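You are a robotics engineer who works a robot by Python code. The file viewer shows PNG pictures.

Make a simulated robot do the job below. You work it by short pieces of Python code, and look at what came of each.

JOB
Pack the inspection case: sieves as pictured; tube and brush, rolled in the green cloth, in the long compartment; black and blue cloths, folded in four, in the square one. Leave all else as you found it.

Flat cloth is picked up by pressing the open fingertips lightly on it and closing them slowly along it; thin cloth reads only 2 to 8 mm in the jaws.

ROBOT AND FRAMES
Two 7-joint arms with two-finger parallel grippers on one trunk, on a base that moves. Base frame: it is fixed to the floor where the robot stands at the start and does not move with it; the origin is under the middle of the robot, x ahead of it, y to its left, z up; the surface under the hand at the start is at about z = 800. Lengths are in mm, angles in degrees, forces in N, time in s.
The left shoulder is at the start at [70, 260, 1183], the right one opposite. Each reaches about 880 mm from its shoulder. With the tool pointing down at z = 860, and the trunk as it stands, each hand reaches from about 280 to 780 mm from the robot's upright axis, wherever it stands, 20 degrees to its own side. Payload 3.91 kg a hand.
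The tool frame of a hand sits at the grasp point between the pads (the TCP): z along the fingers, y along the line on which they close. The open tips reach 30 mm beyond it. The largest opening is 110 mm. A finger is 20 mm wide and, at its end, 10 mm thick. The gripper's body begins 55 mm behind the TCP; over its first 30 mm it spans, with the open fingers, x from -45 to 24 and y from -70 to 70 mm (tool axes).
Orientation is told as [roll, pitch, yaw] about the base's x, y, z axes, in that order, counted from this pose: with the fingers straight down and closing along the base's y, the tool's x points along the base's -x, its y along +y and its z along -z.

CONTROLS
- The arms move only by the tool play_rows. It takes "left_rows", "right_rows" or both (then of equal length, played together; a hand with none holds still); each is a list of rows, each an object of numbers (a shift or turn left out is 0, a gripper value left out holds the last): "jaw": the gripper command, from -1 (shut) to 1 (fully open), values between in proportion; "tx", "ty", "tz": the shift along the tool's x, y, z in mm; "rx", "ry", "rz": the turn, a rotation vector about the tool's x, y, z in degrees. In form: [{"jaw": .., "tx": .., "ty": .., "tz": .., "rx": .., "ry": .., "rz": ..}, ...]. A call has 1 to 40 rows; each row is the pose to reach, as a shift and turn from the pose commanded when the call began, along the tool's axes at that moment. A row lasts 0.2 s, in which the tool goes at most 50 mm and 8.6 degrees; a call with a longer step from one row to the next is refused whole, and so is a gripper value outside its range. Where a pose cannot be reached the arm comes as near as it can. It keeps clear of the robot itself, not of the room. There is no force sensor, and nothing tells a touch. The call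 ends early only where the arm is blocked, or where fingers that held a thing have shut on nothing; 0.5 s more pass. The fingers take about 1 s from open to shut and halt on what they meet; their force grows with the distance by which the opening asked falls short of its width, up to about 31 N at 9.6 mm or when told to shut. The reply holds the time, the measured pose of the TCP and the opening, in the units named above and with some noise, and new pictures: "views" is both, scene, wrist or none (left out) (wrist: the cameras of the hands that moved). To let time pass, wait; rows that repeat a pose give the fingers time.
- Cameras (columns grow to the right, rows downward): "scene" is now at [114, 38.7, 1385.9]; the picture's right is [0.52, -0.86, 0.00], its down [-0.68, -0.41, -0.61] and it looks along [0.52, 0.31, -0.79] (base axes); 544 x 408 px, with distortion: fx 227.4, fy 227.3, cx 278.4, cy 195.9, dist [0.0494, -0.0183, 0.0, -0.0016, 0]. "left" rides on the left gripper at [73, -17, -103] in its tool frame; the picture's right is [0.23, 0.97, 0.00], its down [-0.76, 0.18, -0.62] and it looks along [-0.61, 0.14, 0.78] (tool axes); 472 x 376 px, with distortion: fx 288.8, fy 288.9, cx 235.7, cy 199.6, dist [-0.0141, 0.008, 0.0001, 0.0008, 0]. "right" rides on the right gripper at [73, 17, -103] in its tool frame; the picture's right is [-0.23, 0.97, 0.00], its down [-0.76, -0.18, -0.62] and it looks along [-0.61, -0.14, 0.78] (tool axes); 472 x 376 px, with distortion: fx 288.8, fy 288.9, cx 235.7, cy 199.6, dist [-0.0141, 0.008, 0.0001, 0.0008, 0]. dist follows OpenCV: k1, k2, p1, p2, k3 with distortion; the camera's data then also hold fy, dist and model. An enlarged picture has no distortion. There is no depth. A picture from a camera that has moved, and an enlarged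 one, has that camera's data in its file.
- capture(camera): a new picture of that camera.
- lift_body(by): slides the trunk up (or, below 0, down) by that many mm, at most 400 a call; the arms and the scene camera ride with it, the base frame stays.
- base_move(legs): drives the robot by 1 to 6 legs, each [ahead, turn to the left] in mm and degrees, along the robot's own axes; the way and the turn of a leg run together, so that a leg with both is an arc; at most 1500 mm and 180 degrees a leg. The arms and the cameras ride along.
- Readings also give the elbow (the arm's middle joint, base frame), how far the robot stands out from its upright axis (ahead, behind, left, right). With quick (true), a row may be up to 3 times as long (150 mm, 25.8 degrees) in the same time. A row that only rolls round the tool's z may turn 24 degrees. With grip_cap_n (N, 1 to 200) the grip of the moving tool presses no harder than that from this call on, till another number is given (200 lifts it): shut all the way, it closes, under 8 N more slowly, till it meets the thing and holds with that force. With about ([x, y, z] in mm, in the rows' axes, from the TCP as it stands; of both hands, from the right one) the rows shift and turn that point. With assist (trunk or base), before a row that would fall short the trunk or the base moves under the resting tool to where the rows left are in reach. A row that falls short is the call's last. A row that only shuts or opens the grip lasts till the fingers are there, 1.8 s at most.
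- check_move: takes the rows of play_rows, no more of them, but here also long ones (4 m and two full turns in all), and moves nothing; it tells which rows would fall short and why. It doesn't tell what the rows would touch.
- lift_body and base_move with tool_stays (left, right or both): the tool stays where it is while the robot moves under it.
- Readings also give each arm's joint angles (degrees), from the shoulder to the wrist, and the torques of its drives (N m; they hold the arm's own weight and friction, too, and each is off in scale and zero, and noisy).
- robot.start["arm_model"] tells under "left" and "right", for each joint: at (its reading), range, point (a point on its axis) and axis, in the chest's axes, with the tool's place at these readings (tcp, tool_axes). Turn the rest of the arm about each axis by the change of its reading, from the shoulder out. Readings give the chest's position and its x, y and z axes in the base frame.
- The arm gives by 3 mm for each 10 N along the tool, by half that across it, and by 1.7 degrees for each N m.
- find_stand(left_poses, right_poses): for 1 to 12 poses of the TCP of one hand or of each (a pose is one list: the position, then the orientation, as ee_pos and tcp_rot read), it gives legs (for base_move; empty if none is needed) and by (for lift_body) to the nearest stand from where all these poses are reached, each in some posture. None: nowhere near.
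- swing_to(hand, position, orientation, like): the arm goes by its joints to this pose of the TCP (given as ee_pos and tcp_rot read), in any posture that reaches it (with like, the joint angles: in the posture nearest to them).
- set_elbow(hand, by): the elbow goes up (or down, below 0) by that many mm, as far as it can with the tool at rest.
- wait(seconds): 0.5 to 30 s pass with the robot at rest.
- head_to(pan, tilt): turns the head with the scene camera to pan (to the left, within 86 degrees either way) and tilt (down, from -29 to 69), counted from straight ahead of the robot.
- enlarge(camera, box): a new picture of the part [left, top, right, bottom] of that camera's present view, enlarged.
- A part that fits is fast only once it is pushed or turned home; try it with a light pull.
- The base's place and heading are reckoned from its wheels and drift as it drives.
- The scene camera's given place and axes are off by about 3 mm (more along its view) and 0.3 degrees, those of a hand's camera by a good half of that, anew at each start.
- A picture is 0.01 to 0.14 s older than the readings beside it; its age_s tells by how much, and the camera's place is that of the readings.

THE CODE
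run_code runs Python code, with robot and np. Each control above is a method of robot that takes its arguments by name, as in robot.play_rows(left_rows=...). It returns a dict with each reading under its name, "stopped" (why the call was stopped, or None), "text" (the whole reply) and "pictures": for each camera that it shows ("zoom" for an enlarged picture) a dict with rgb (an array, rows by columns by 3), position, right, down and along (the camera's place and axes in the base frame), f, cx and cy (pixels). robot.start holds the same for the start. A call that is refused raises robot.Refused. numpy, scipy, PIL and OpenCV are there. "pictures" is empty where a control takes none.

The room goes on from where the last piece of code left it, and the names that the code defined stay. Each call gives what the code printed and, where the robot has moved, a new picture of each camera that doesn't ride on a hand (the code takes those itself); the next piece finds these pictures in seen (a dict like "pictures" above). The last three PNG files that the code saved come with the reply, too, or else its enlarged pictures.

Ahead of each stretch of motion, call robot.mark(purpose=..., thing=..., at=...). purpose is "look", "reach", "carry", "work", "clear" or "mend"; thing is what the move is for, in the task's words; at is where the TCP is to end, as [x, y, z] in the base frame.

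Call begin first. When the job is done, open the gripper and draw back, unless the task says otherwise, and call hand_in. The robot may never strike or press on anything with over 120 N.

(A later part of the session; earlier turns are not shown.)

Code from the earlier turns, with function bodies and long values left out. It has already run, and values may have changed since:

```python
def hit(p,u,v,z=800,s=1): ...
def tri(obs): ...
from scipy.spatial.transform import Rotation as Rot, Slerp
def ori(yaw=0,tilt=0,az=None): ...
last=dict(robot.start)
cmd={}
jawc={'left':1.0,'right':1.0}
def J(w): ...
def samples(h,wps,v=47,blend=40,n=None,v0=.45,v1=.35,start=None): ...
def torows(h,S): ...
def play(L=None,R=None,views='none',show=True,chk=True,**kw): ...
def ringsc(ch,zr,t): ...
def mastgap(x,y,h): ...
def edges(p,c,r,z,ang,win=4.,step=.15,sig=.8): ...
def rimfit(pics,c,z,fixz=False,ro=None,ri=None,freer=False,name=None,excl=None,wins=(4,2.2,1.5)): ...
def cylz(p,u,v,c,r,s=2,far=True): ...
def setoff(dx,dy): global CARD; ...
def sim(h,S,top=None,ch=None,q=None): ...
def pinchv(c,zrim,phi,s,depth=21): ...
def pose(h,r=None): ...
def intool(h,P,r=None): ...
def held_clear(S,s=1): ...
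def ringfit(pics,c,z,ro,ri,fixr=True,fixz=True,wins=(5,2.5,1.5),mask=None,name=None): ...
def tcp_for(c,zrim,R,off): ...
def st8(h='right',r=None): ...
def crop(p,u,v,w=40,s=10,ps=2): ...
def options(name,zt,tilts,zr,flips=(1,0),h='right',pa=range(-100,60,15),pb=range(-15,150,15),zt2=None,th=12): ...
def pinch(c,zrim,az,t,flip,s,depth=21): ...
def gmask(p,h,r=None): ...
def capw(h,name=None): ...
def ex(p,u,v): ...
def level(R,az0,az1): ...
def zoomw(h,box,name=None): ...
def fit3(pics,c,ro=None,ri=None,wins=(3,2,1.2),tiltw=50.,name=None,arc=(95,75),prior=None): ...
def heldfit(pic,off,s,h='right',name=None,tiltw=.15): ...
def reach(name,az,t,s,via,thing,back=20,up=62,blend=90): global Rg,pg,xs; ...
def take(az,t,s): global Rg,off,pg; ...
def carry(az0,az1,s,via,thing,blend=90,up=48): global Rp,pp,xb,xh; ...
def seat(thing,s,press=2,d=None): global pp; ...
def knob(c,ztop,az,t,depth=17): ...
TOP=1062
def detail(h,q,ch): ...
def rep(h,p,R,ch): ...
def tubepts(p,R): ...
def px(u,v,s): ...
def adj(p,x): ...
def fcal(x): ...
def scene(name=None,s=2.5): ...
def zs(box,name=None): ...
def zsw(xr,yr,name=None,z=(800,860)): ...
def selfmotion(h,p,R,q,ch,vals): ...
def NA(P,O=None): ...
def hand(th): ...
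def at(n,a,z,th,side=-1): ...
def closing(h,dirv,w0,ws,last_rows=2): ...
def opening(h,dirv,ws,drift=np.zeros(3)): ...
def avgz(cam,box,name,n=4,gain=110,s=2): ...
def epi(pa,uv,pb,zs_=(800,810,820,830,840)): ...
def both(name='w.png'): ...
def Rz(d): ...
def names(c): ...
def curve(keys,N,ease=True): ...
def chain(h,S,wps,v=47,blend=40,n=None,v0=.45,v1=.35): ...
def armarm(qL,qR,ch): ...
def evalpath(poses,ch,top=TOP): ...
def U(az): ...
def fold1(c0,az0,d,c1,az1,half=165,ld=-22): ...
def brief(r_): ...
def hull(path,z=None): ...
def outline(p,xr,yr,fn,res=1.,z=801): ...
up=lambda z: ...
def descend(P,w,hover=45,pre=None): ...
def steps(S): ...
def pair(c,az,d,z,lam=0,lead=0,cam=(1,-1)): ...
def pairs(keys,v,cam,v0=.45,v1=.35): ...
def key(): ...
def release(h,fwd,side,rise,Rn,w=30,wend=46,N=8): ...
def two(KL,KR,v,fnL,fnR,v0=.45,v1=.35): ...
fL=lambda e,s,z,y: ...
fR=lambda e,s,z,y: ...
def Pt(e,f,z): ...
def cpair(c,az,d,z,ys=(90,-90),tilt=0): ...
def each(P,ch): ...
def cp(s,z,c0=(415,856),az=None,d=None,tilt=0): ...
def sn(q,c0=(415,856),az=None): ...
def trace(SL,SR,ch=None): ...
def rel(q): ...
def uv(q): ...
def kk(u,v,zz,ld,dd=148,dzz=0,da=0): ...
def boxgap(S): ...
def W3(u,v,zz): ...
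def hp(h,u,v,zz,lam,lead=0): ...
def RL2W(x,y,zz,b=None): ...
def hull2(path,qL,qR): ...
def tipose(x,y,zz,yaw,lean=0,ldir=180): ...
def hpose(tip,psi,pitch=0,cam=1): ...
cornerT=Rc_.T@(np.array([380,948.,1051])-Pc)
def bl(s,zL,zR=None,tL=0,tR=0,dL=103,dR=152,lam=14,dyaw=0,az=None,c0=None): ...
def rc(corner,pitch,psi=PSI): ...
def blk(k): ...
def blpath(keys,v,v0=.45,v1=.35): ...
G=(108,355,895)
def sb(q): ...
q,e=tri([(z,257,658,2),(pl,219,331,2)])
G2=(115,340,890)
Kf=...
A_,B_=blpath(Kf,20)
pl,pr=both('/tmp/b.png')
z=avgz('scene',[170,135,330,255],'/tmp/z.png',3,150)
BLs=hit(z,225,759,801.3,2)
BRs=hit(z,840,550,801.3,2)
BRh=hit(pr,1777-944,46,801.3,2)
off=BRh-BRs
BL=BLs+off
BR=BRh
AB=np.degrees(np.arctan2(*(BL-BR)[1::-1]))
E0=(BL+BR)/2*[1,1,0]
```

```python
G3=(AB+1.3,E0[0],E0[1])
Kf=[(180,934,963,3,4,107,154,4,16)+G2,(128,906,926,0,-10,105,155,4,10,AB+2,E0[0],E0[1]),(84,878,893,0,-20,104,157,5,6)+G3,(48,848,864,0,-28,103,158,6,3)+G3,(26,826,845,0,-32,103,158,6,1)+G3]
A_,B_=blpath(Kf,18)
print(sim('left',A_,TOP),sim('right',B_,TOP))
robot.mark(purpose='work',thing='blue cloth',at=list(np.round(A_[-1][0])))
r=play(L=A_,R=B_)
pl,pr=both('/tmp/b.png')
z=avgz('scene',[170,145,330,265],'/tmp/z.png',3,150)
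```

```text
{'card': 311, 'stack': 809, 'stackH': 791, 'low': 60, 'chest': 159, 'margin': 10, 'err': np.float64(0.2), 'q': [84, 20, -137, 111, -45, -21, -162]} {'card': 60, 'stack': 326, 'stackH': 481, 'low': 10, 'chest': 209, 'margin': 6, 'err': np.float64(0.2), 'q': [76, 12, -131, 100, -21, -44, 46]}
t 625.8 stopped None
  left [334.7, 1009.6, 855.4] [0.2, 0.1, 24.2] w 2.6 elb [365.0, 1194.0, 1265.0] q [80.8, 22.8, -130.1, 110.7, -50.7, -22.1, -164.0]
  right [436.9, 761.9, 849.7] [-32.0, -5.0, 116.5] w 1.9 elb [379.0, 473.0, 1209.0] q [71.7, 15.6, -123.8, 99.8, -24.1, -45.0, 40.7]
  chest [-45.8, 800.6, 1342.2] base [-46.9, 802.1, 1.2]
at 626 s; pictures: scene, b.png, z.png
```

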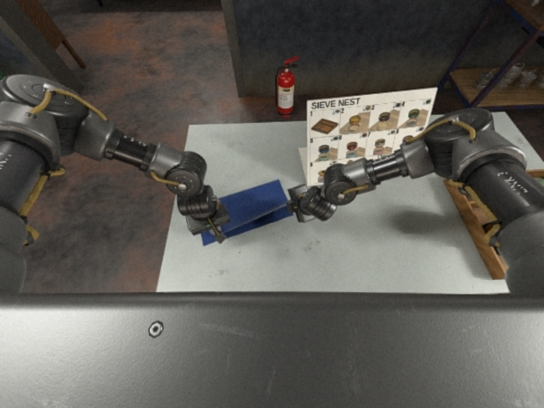

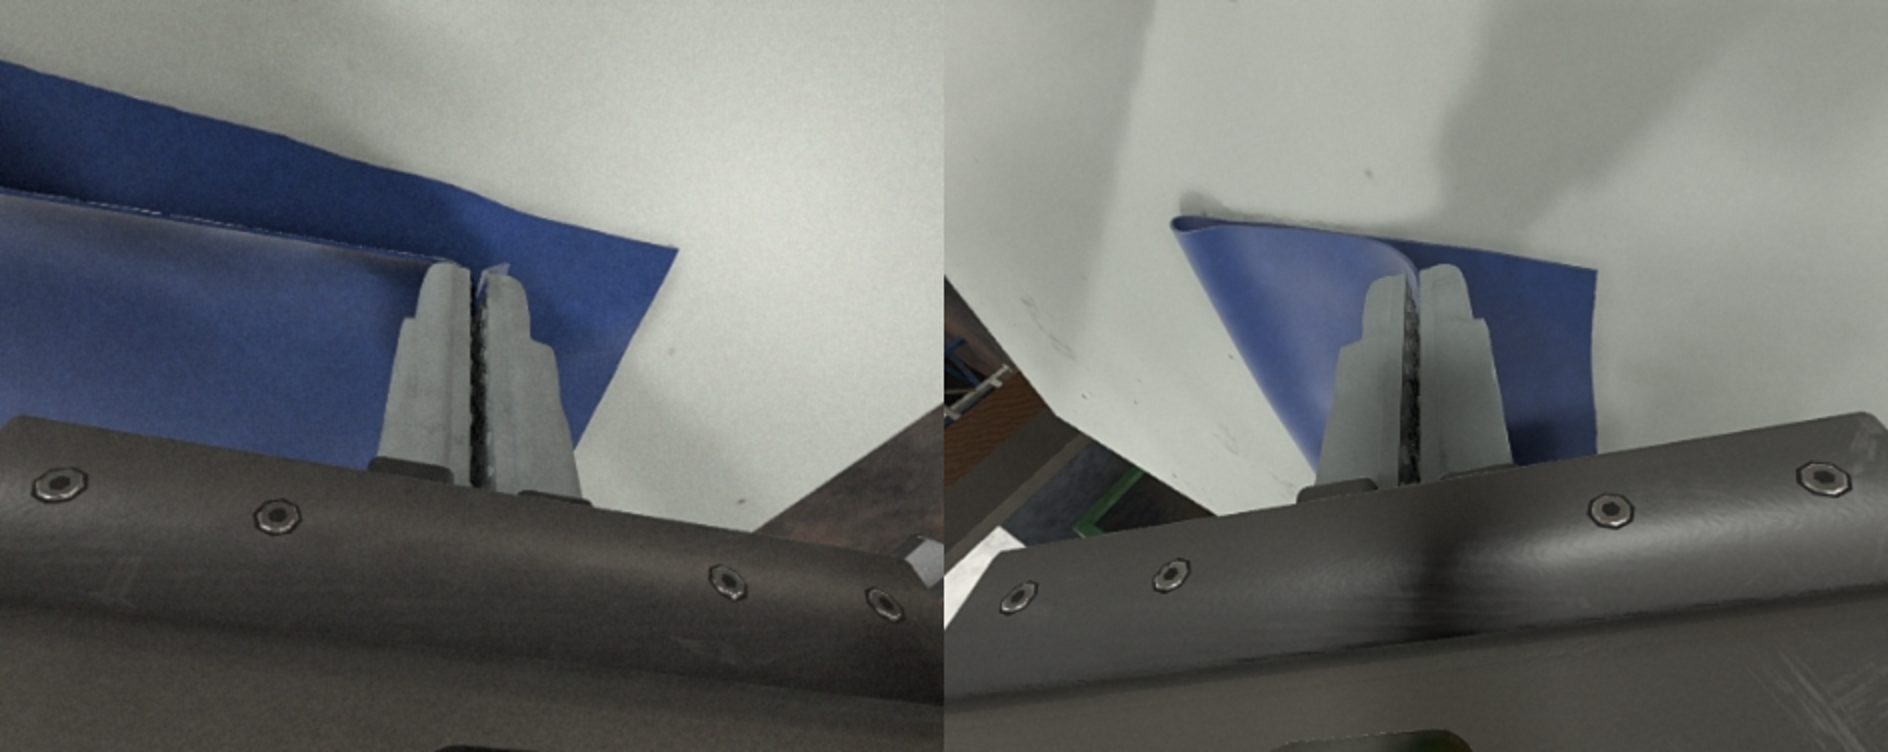

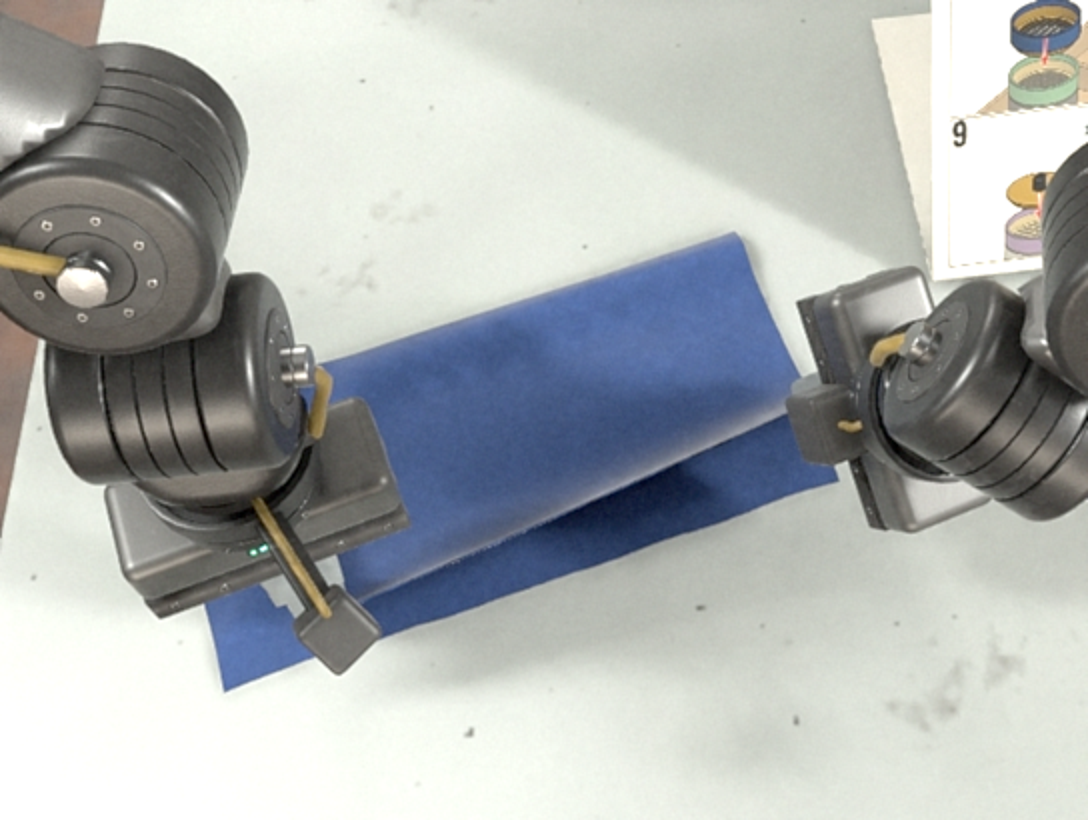

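```python
print('BL',sb(hit(pl,678,249,801.3,2)),'BR',sb(hit(pr,1597-944,270,801.3,2)),'fold R',sb(hit(pr,1171-944,225,810,2)))
print('edge',[sb(hit(pl,u,v,801.3,2)).tolist() for u,v in [(530,214),(440,182),(280,135),(0,60)]])
a=avgz('left',[100,85,300,213],'/tmp/zl.png',3,150)
b=avgz('right',[180,95,300,191],'/tmp/zr.png',3,170)
```

```text
BL [  1. 159. 801.] BR [   0. -161.  801.] fold R [ 153. -163.  810.]
edge [[3.0, 115.0, 801.0], [1.0, 89.0, 801.0], [0.0, 46.0, 801.0], [1.0, -19.0, 801.0]]
at 626 s; pictures: zl.png, zr.png
```

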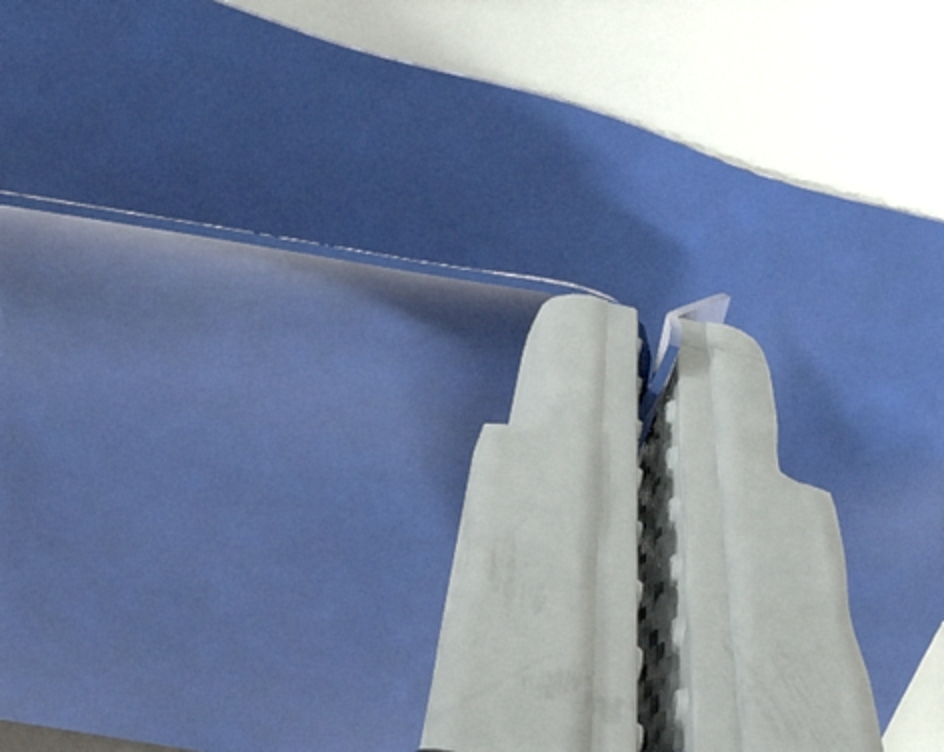

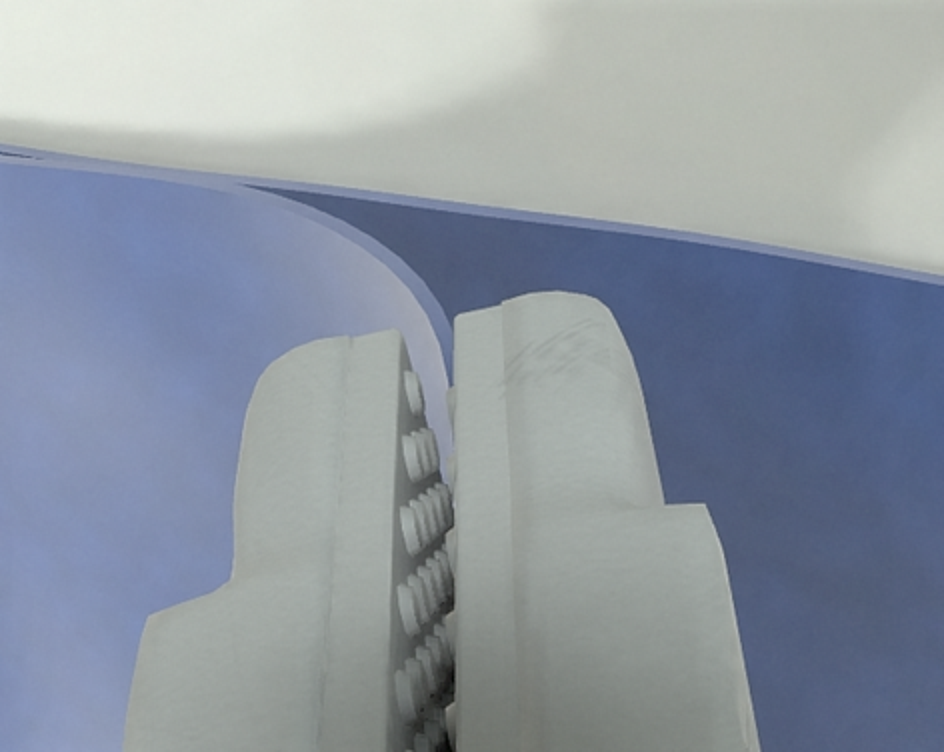

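```python
Kf=[(26,826,845,0,-32,103,158,6,1)+G3,(15,814,837,0,-33,103,158,6,0)+G3,(9.5,807,833,0,-34,102,158,6,-1)+G3,(9.5,802.2,832,0,-34,101,158,6,-1)+G3]
A_,B_=blpath(Kf,8,.9,.5)
pL,RL_=A_[-1][:2]; pR,RR_=B_[-1][:2]
ws=[13,18,23,28,33,38,43,47]
A_+=[(pL+U(AB)*((w-2.6)/2+3*(i+1)/8),RL_,J(w)) for i,w in enumerate(ws)]
zt=RR_[:,2]; nb=-U(AB-90)
B_+=[(pR,RR_,-1.)]*2+[(pR-zt*d_+nb*e_,RR_,J(w)) for d_,e_,w in ((0,0,11),(3,2,16),(9,5,18),(17,9,20),(27,12,22),(38,14,24))]
robot.mark(purpose='work',thing='blue cloth',at=list(np.round(pL)))
r=play(L=A_,R=B_); st8('left')
pl,pr=both('/tmp/b.png')
z=avgz('scene',[170,145,330,265],'/tmp/z.png',3,150)
```

```text
t 629.0 stopped None
  left [310.5, 1023.9, 833.0] [0.1, -0.1, 22.2] w 46.6 elb [355.1, 1206.0, 1246.0] q [77.3, 24.6, -132.2, 111.4, -47.9, -26.8, -168.3]
  right [391.0, 737.5, 868.4] [-34.0, -5.0, 116.6] w 24.1 elb [362.0, 431.0, 1198.0] q [68.8, 22.1, -122.1, 111.5, -21.6, -55.4, 35.6]
  chest [-46.1, 800.3, 1343.6] base [-46.9, 802.1, 1.2]
  cmd [ 312.  1024.9  832.2] meas-cmd [-1.5 -1.   0.8] rot err [ 0.1 -0.1 -0. ] w 46.6 tq [13.69, 0.8, 2.48, 2.11, -0.36, -0.06, 0.07]
at 629 s; pictures: scene, b.png, z.png
```

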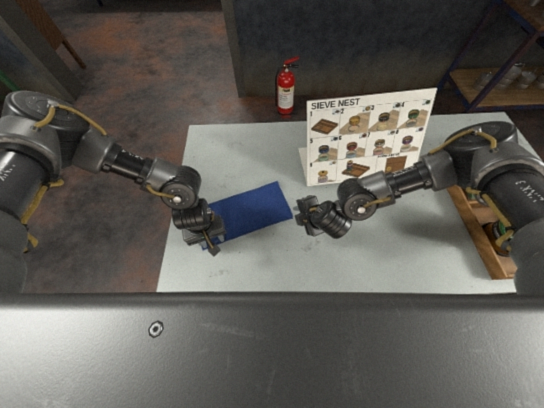

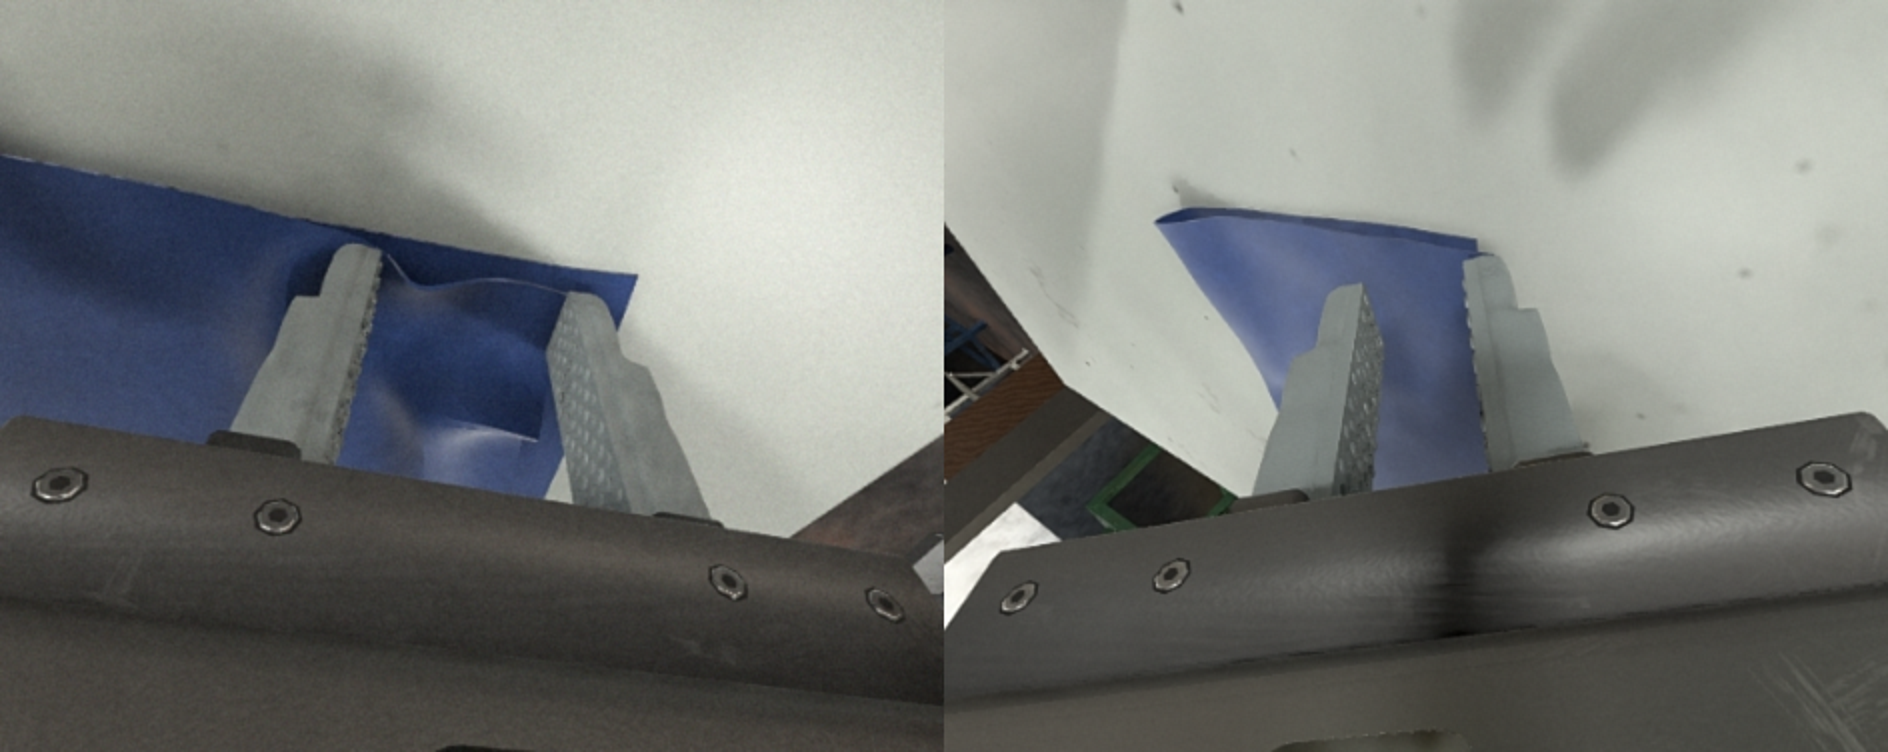

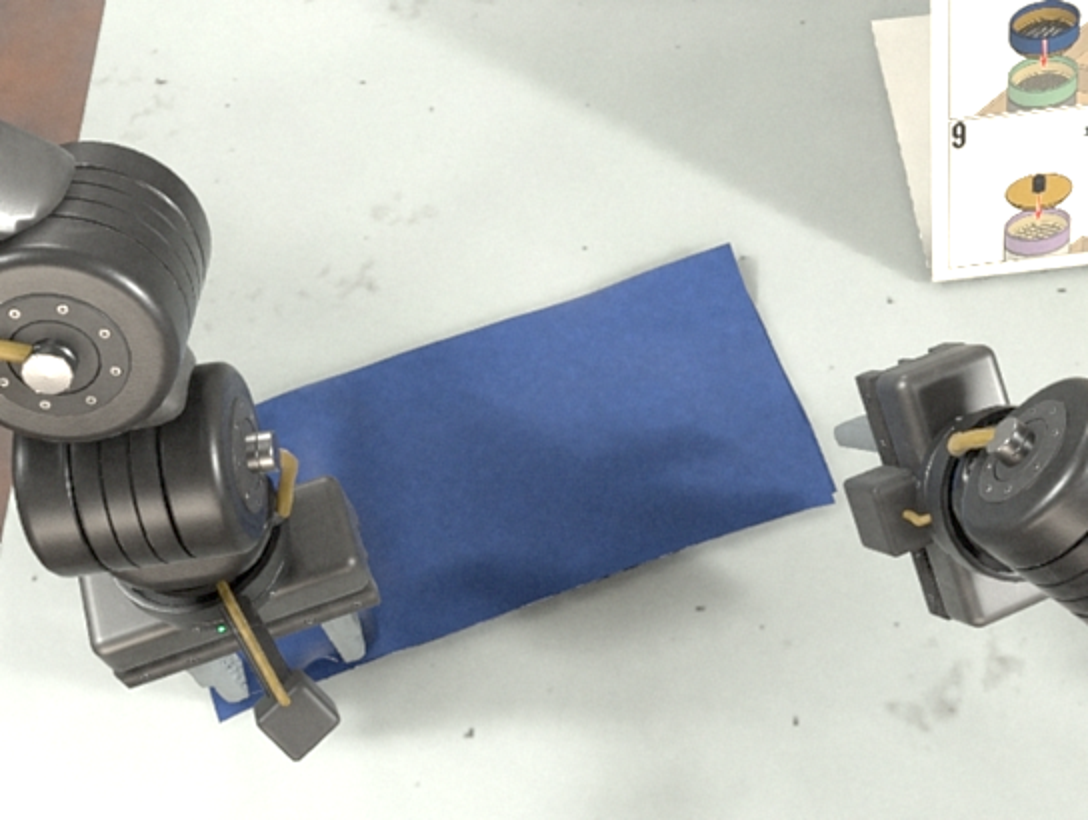

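```python
print('BL',sb(hit(pl,638,275,801.3,2)),'edge',[sb(hit(pl,u,v,802,2)).tolist() for u,v in [(400,236),(200,193),(0,155)]],'BR',sb(hit(pr,1477-944,238,801.3,2)),'TR',sb(hit(pr,1495-944,256,802.6,2)),'foldR',sb(hit(pr,1154-944,221,810,2)))
print('fold',[sb(hit(z,u,v,812,2)).tolist() for u,v in [(730,243),(590,296),(420,347),(260,403)]])
AM=AB-90; cM=E0+U(AM)*66
P=pair(cM,AM,134,865,6,0,(1,-1))
pL,RL_=cmd['left']; pR,RR_=cmd['right']
wL=[(pL+up(22),RL_,46),(pL+up(62)+U(AM)*45,ori(80),46),(P[0][0]+up(12)+U(AB)*62,ori(145),50),(P[0][0],P[0][1],50)]
wR=[(pR+up(25)+U(AB)*10,Rot.from_rotvec(U(AB)*np.radians(-18)).as_matrix()@ori(90),35),(P[1][0]-U(AB)*75+up(5)-U(AM)*10,ori(48),50),(P[1][0],P[1][1],50)]
SL=samples('left',wL,45,20); SR=samples('right',wR,45,20,len(SL))
T=trace(SL,SR); print(len(SL),[o[0] for o in T],T[-1],sim('left',SL,TOP),sim('right',SR,TOP))
```

```text
BL [-12. 165. 801.] edge [[-9.0, 104.0, 802.0], [-9.0, 57.0, 802.0], [-7.0, 15.0, 802.0]] BR [  -5. -159.  801.] TR [ -12. -154.  803.] foldR [ 158. -151.  810.]
fold [[153.0, -153.0, 812.0], [146.0, -70.0, 812.0], [147.0, 26.0, 812.0], [143.0, 113.0, 812.0]]
26 [185, 184, 185, 177, 167, 158, 152, 145, 137, 128, 122, 120, 121, 117, 104, 96, 91, 79, 62, 51, 44, 41, 44, 49, 49, 50] (50, np.float64(0.0), np.float64(0.0), [76, 16, -103, 74, -71, -3, -10], [65, -13, -97, 79, -82, -29, 160]) {'card': 203, 'stack': 775, 'stackH': 743, 'low': 55, 'chest': 135, 'margin': 5, 'err': np.float64(0.2), 'q': [76, 16, -103, 74, -71, -3, -10]} {'card': 173, 'stack': 259, 'stackH': 455, 'low': 29, 'chest': 145, 'margin': 2, 'err': np.float64(0.1), 'q': [65, -13, -97, 79, -82, -29, 160]}
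at 629 s; pictures: none, as the robot has not moved
```

```python
robot.mark(purpose='reach',thing='blue cloth',at=list(np.round(P[0][0])))
r=play(L=[(pL+up(4),RL_,J(46))]+SL,R=[(pR+up(3),RR_,J(24))]+SR)
pl,pr=both('/tmp/b.png')
z=avgz('scene',[180,160,310,258],'/tmp/z.png',4,140)
```

```text
t 634.7 stopped None
  left [477.4, 955.6, 893.5] [-0.1, -6.5, -158.3] w 49.6 elb [372.0, 1143.0, 1234.0] q [73.6, 15.7, -99.2, 73.2, -73.9, -4.9, -12.3]
  right [348.4, 902.8, 894.1] [0.0, -5.8, 22.0] w 51.1 elb [366.0, 672.0, 1222.1] q [71.8, -14.3, -106.6, 81.1, -73.9, -21.2, 164.8]
  chest [-45.9, 800.6, 1343.1] base [-46.9, 802.1, 1.2]
at 635 s; pictures: scene, b.png, z.png
```

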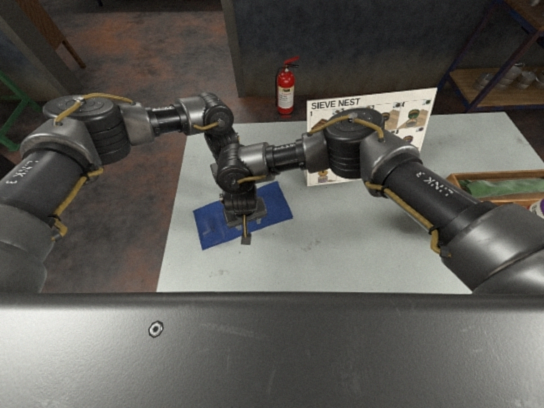

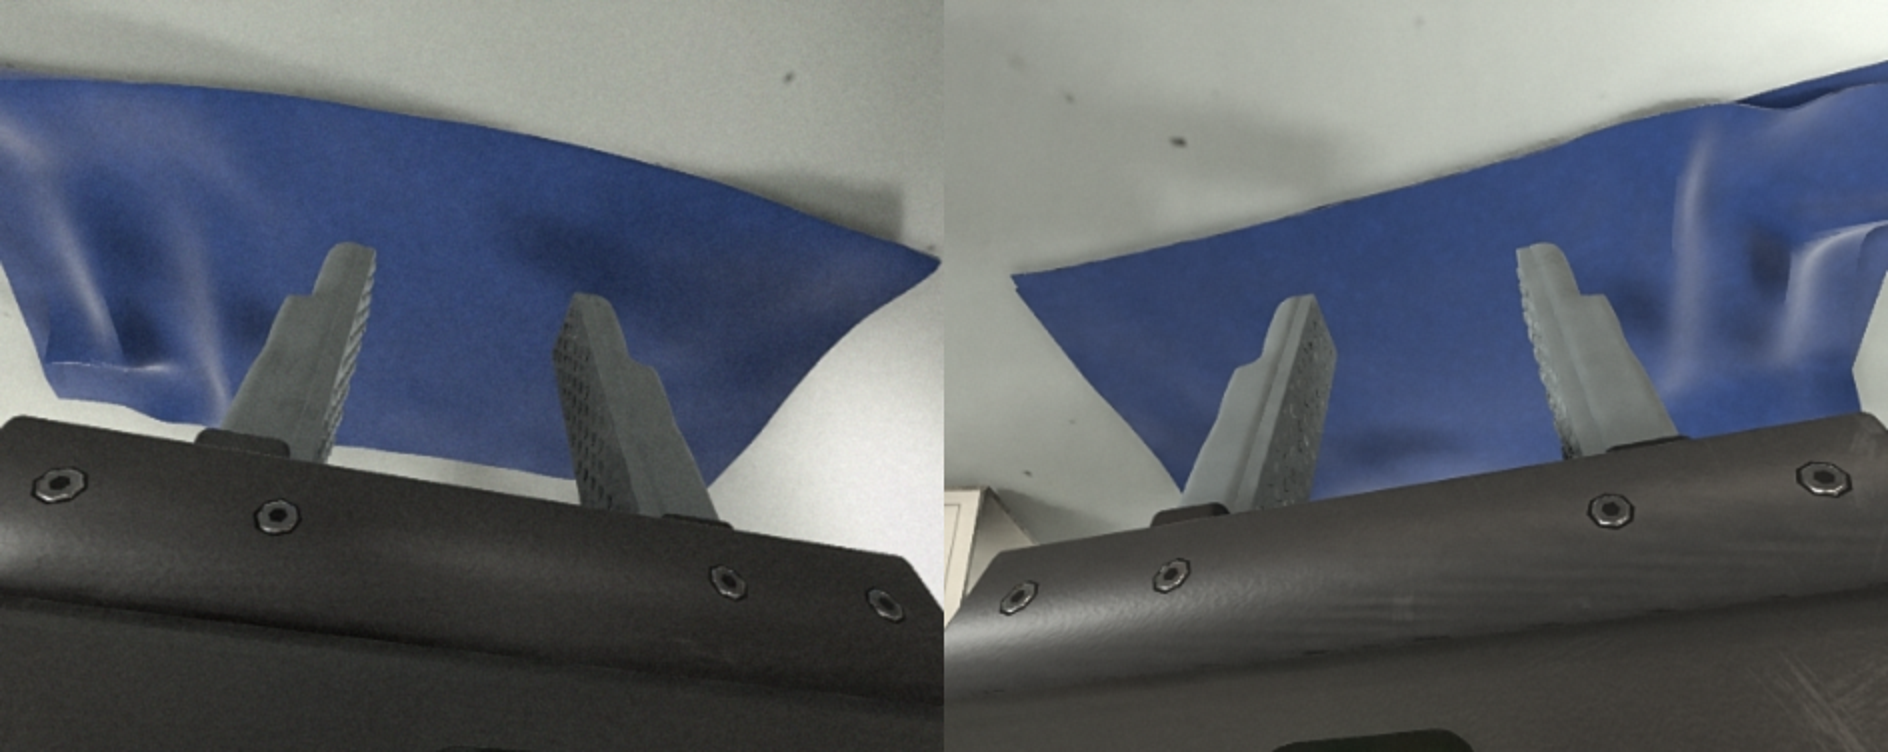

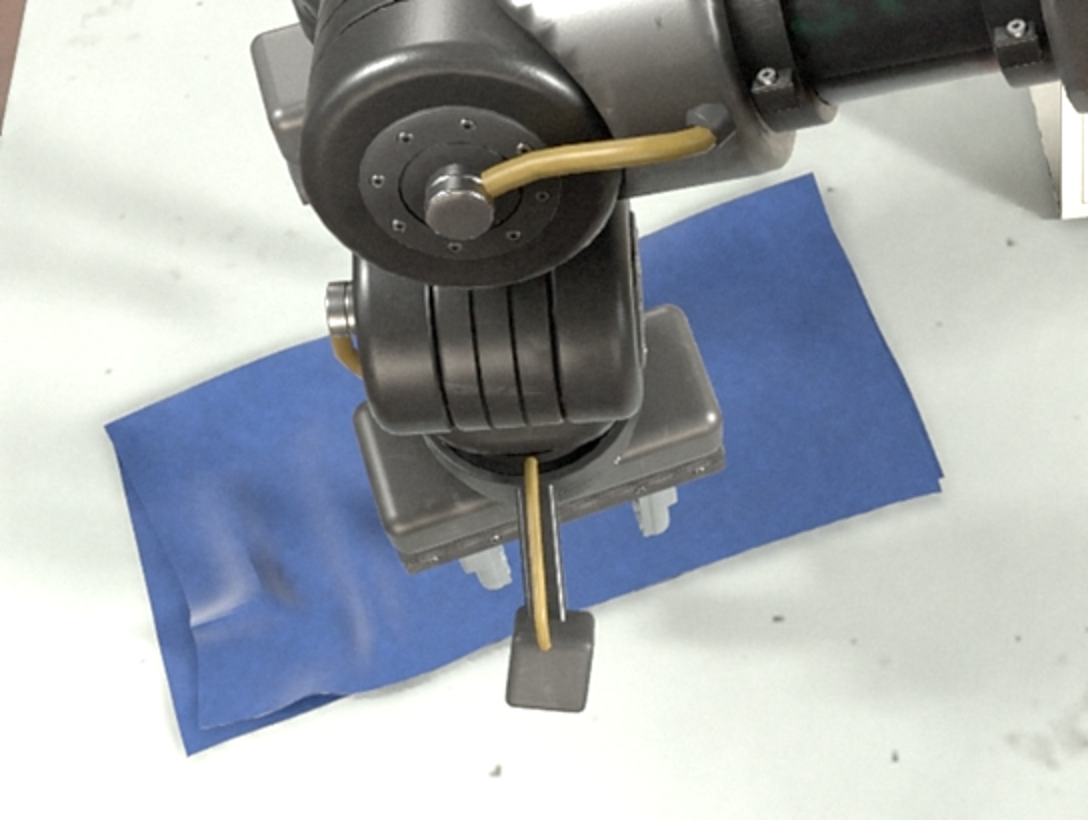

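```python
print('foldR',tri([(pl,940,262,2),(z,813,174,2)]), sb(tri([(pl,940,262,2),(z,813,174,2)])[0]))
for nm,(u,v,zz) in dict(BL=(188,756,801.3),TL=(199,728,803),foldL=(105,426,812),foldR=(813,174,812),BR=(944,476,801.3),TR=(940,491,803)).items(): print(nm,sb(hit(z,u,v,zz,2)+off))
print('open edge',[sb(hit(pr,u-944,v,802.5,2)).tolist() for u,v in [(1011,276),(1200,238),(1300,213),(1400,190),(1500,163),(1600,130),(1700,104)]])
for zz in (806,812): print('fold',[sb(hit(pl,u,v,zz,2)).tolist() for u,v in [(100,79),(300,99),(400,112),(500,130),(600,151),(750,190)]])
b=avgz('right',[140,60,330,160],'/tmp/zr.png',5,150)
```

```text
foldR (array([549.9, 819.5, 814.6]), [1.6, 1.6]) [ 151. -153.  815.]
BL [-13. 166. 801.]
TL [ -4. 159. 803.]
foldL [135. 169. 812.]
foldR [ 151. -155.  812.]
BR [  -4. -156.  801.]
TR [ -11. -152.  803.]
open edge [[-8.0, -150.0, 802.0], [-6.0, -75.0, 802.0], [-6.0, -38.0, 802.0], [-6.0, -3.0, 802.0], [-7.0, 31.0, 802.0], [-10.0, 63.0, 802.0], [-11.0, 93.0, 802.0]]
fold [[142.0, 115.0, 806.0], [150.0, 58.0, 806.0], [153.0, 28.0, 806.0], [155.0, -2.0, 806.0], [156.0, -34.0, 806.0], [156.0, -85.0, 806.0]]
fold [[145.0, 112.0, 812.0], [152.0, 56.0, 812.0], [155.0, 28.0, 812.0], [157.0, -1.0, 812.0], [159.0, -32.0, 812.0], [158.0, -82.0, 812.0]]
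at 635 s; pictures: zr.png
```

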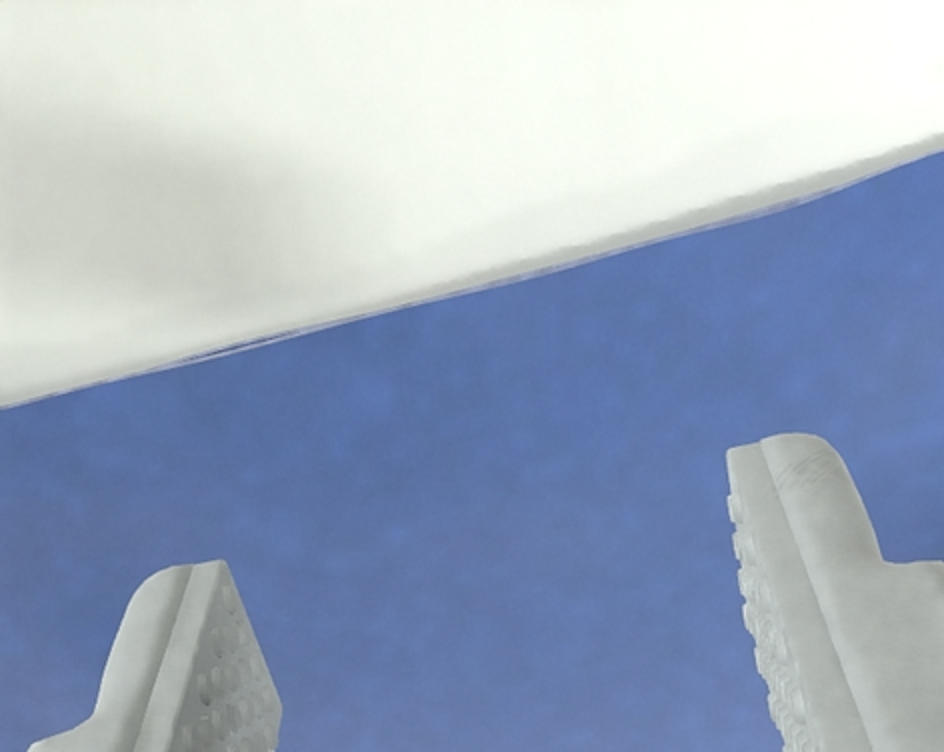

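```python
ps=scene('s.png',2.5); pl,pr=both('w.png')
print(last['text'] if 'text' in last else last)
print(key(), jawc)
import inspect
```

```text
time: 634.7
left_ee_pos: [477.4, 955.6, 893.5]
left_tcp_rot: [-0.1, -6.5, -158.3]
left_width: 49.6
left_joint angles: [73.6, 15.7, -99.2, 73.2, -73.9, -4.9, -12.3]
left_joint torques: [19.3, -0.79, 5.21, 0.71, -0.16, -0.04, 0.06]
left_elbow: [372.0, 1143.0, 1234.0]
right_ee_pos: [348.4, 902.8, 894.1]
right_tcp_rot: [0.0, -5.8, 22.0]
right_width: 51.1
right_joint angles: [71.8, -14.3, -106.6, 81.1, -73.9, -21.2, 164.8]
right_joint torques: [20.67, -5.12, 5.57, -0.84, -0.15, -0.13, -0.05]
right_elbow: [366.0, 672.0, 1222.1]
left joints allow a turn about the tool's z of: [180.0, -190.0]
right joints allow a turn about the tool's z of: [10.0, -350.0]
trunk travel left (down, up): [-853.0, 87.0]
robot x, y, heading: [-46.9, 802.1, 1.2]
stands out: [630.0, 280.0, 410.0, 330.0]
chest position: [-45.9, 800.6, 1343.1]
chest axes: [[0.9997, 0.0228, -0.0002], [-0.0228, 0.9997, -0.0002], [0.0002, 0.0002, 1.0]]
head pan, tilt: [0.1, 60.1]
(array([413.7, 929.6,   0. ]), np.float64(21.921549344119153), np.float64(134.00000000000003), np.float64(865.0), np.float64(0.0)) {'left': -0.09090909090909094, 'right': -0.09090909090909094}
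at 635 s; pictures: s.png, w.png
```

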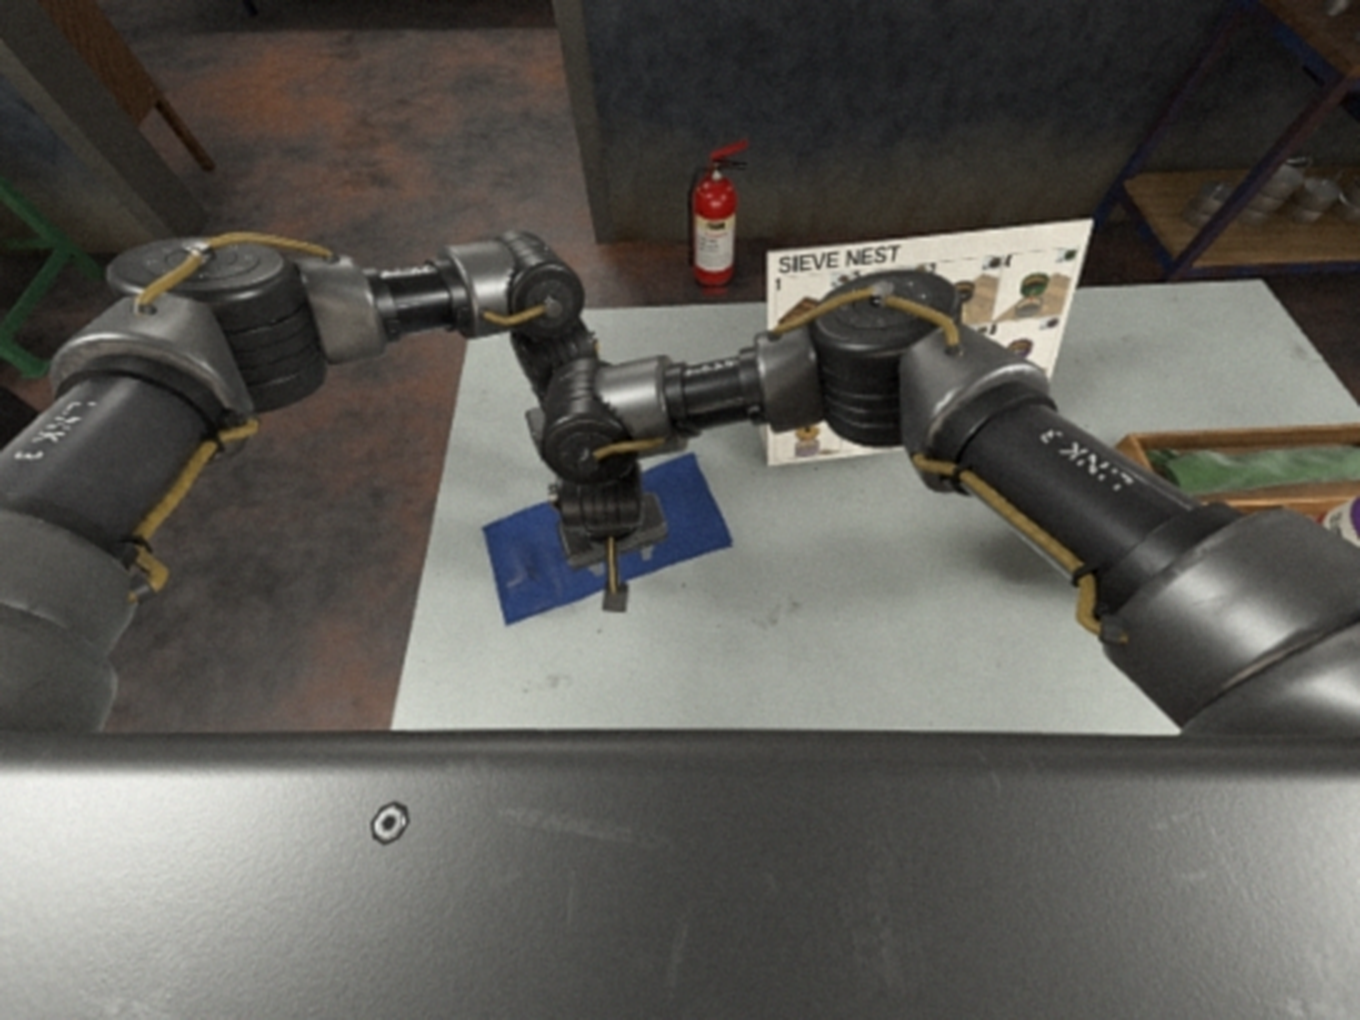

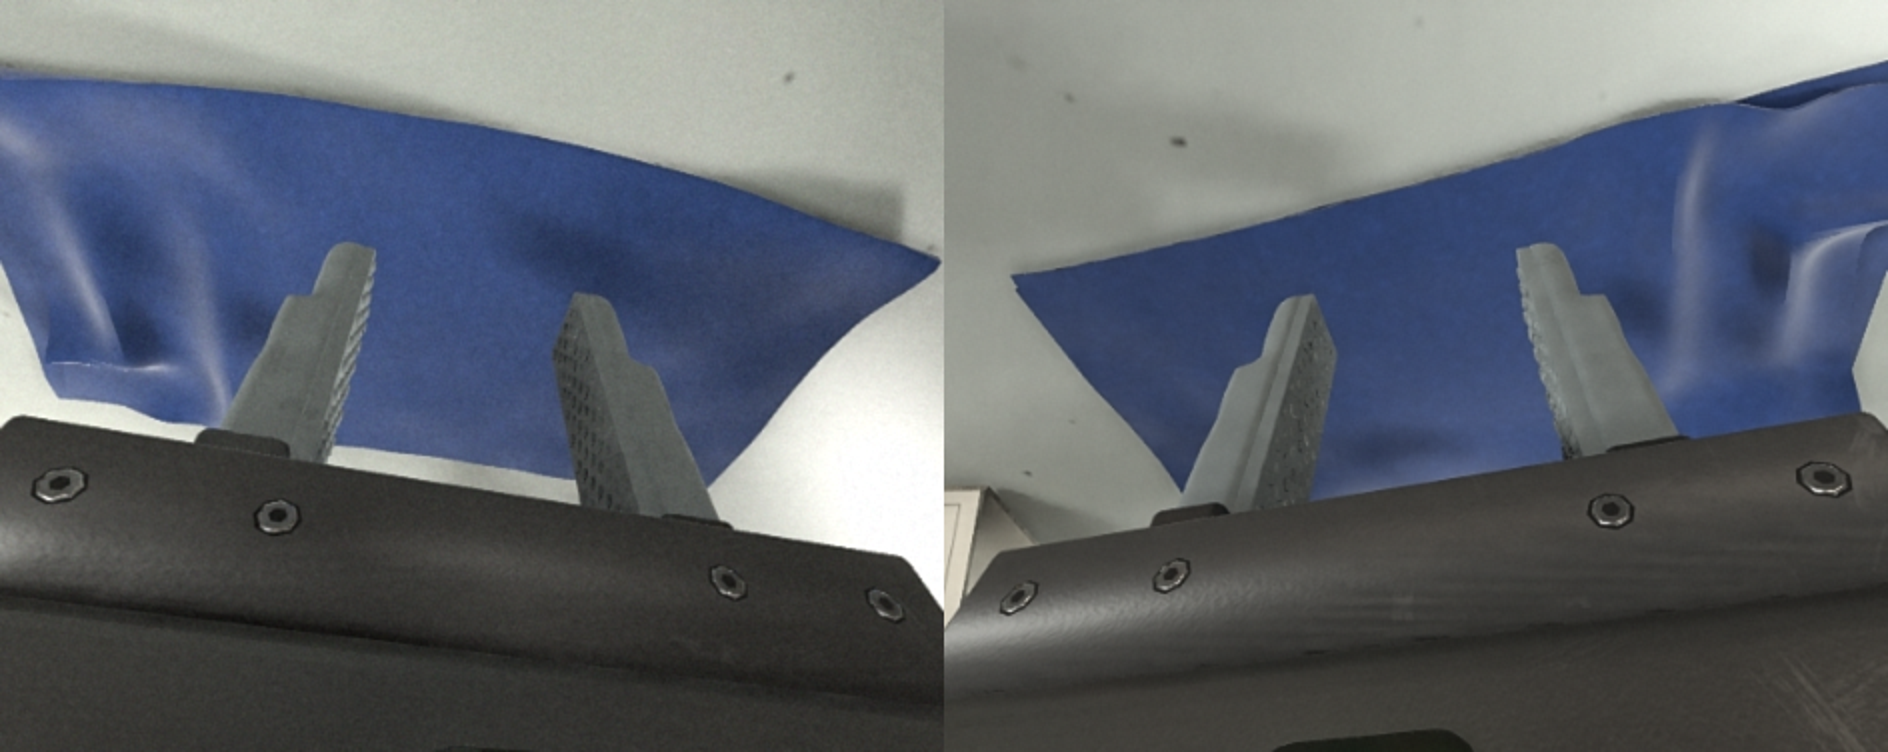

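```python
CB=E0+U(AM)*76+U(AB)*6
P=pair(CB,AM,142,802.3,6,0,(1,-1)); Pa=pair(CB,AM,142,818,6,0,(1,-1))
robot.mark(purpose='reach',thing='blue cloth',at=P[1][0].round().tolist())
L=samples('left',[(Pa[0][0],Pa[0][1],J(48)),(P[0][0],P[0][1],J(48))],v=22,blend=8,v1=.15)
R=samples('right',[(Pa[1][0],Pa[1][1],J(48)),(P[1][0],P[1][1],J(48))],v=22,blend=8,n=len(L),v1=.15)
ws=[48,45,42,39,36,33,30,27,24]
L+=[(P[0][0],P[0][1],J(w)) for w in ws]; R+=[(P[1][0],P[1][1],J(w)) for w in ws]
print(min(t[0] for t in trace(L,R)))
play(L,R); st8('left'); st8('right'); pl,pr=both('w.png')
```

```text
63
t 657.5 stopped None
  left [487.7, 966.4, 832.3] [0.1, -5.9, -158.3] w 23.7 elb [365.0, 1124.0, 1203.0] q [69.2, 12.7, -104.1, 61.0, -66.1, -3.4, -20.7]
  right [351.2, 910.8, 833.2] [0.1, -6.0, 21.9] w 24.4 elb [343.0, 680.0, 1180.0] q [64.3, -15.8, -109.2, 69.1, -67.2, -24.2, 154.1]
  chest [-46.8, 800.2, 1343.3] base [-46.9, 802.1, 1.2]
  cmd [489.5 966.6 832.1] meas-cmd [-1.8 -0.2  0.2] rot err [-0.1 -0.1 -0.2] w 23.7 tq [17.44, 0.01, 3.95, 0.8, -0.12, -0.11, 0.08]
  cmd [351.9 911.2 832.1] meas-cmd [-0.7 -0.4  1.1] rot err [ 0.1  0.  -0. ] w 24.4 tq [17.62, -5.08, 3.55, -1.51, 0.04, -0.1, -0.06]
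at 658 s; pictures: scene, w.png
```

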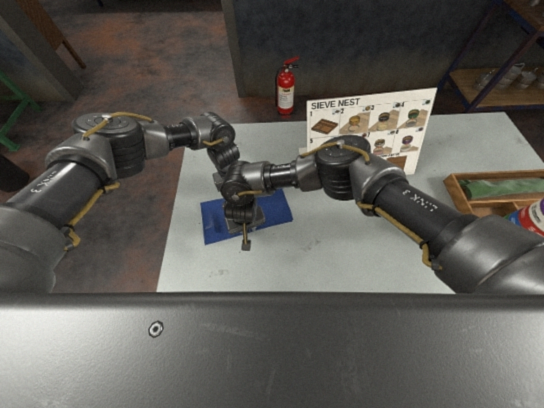

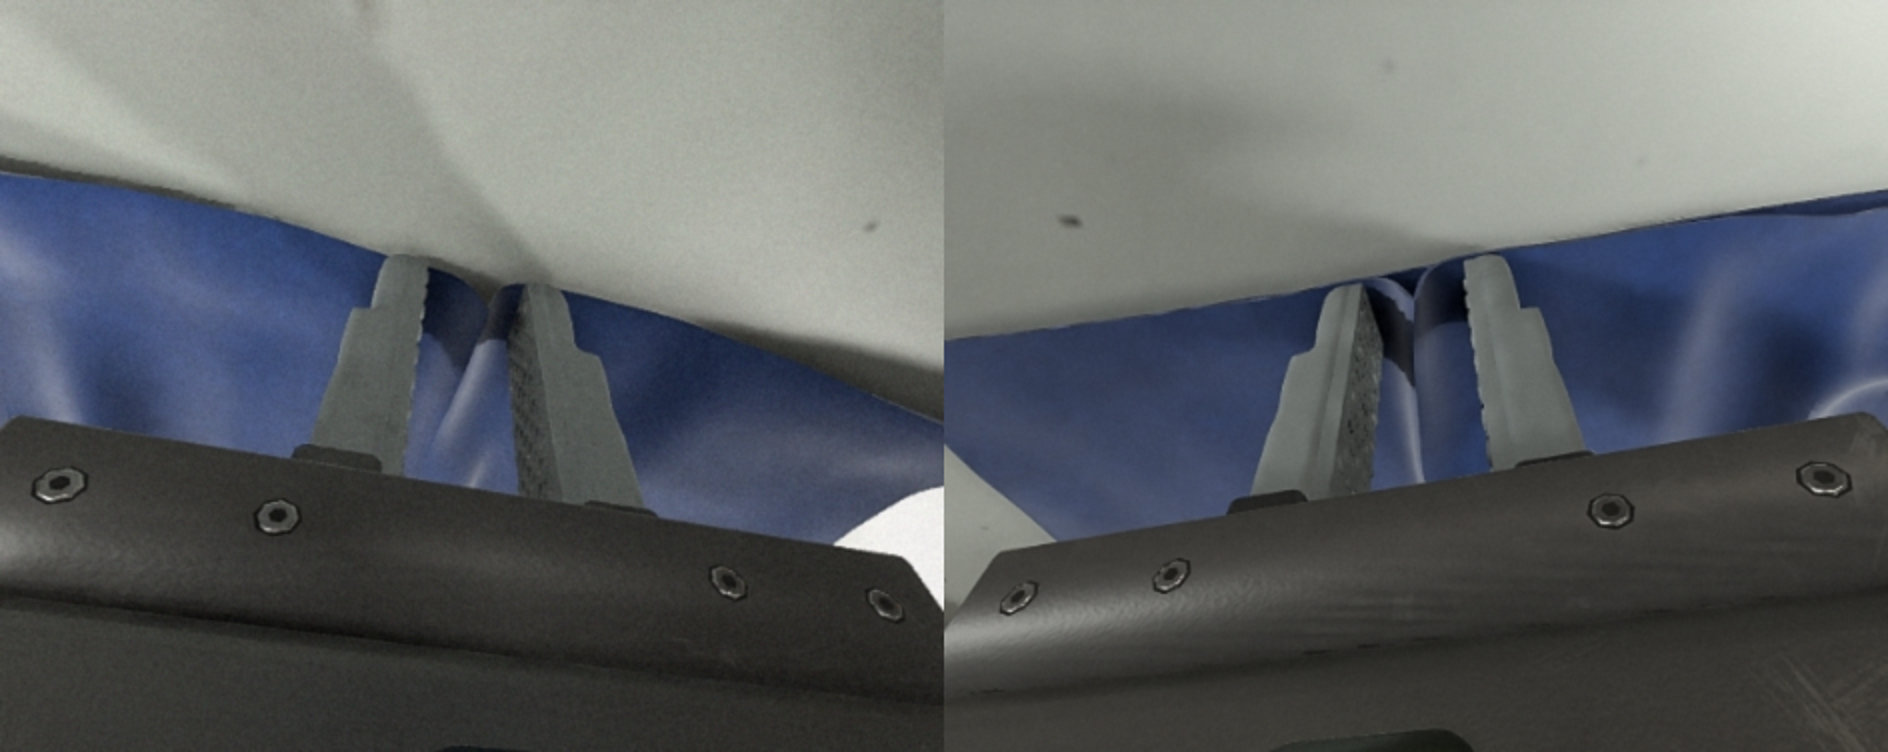

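```python
zr=avgz('right',[185,110,295,200],'zr.png',gain=130); zl=avgz('left',[180,110,290,200],'zl.png',gain=130); zs=avgz('scene',[185,170,305,260],'zs.png',gain=170)
```

```text
at 658 s; pictures: zr.png, zl.png, zs.png
```

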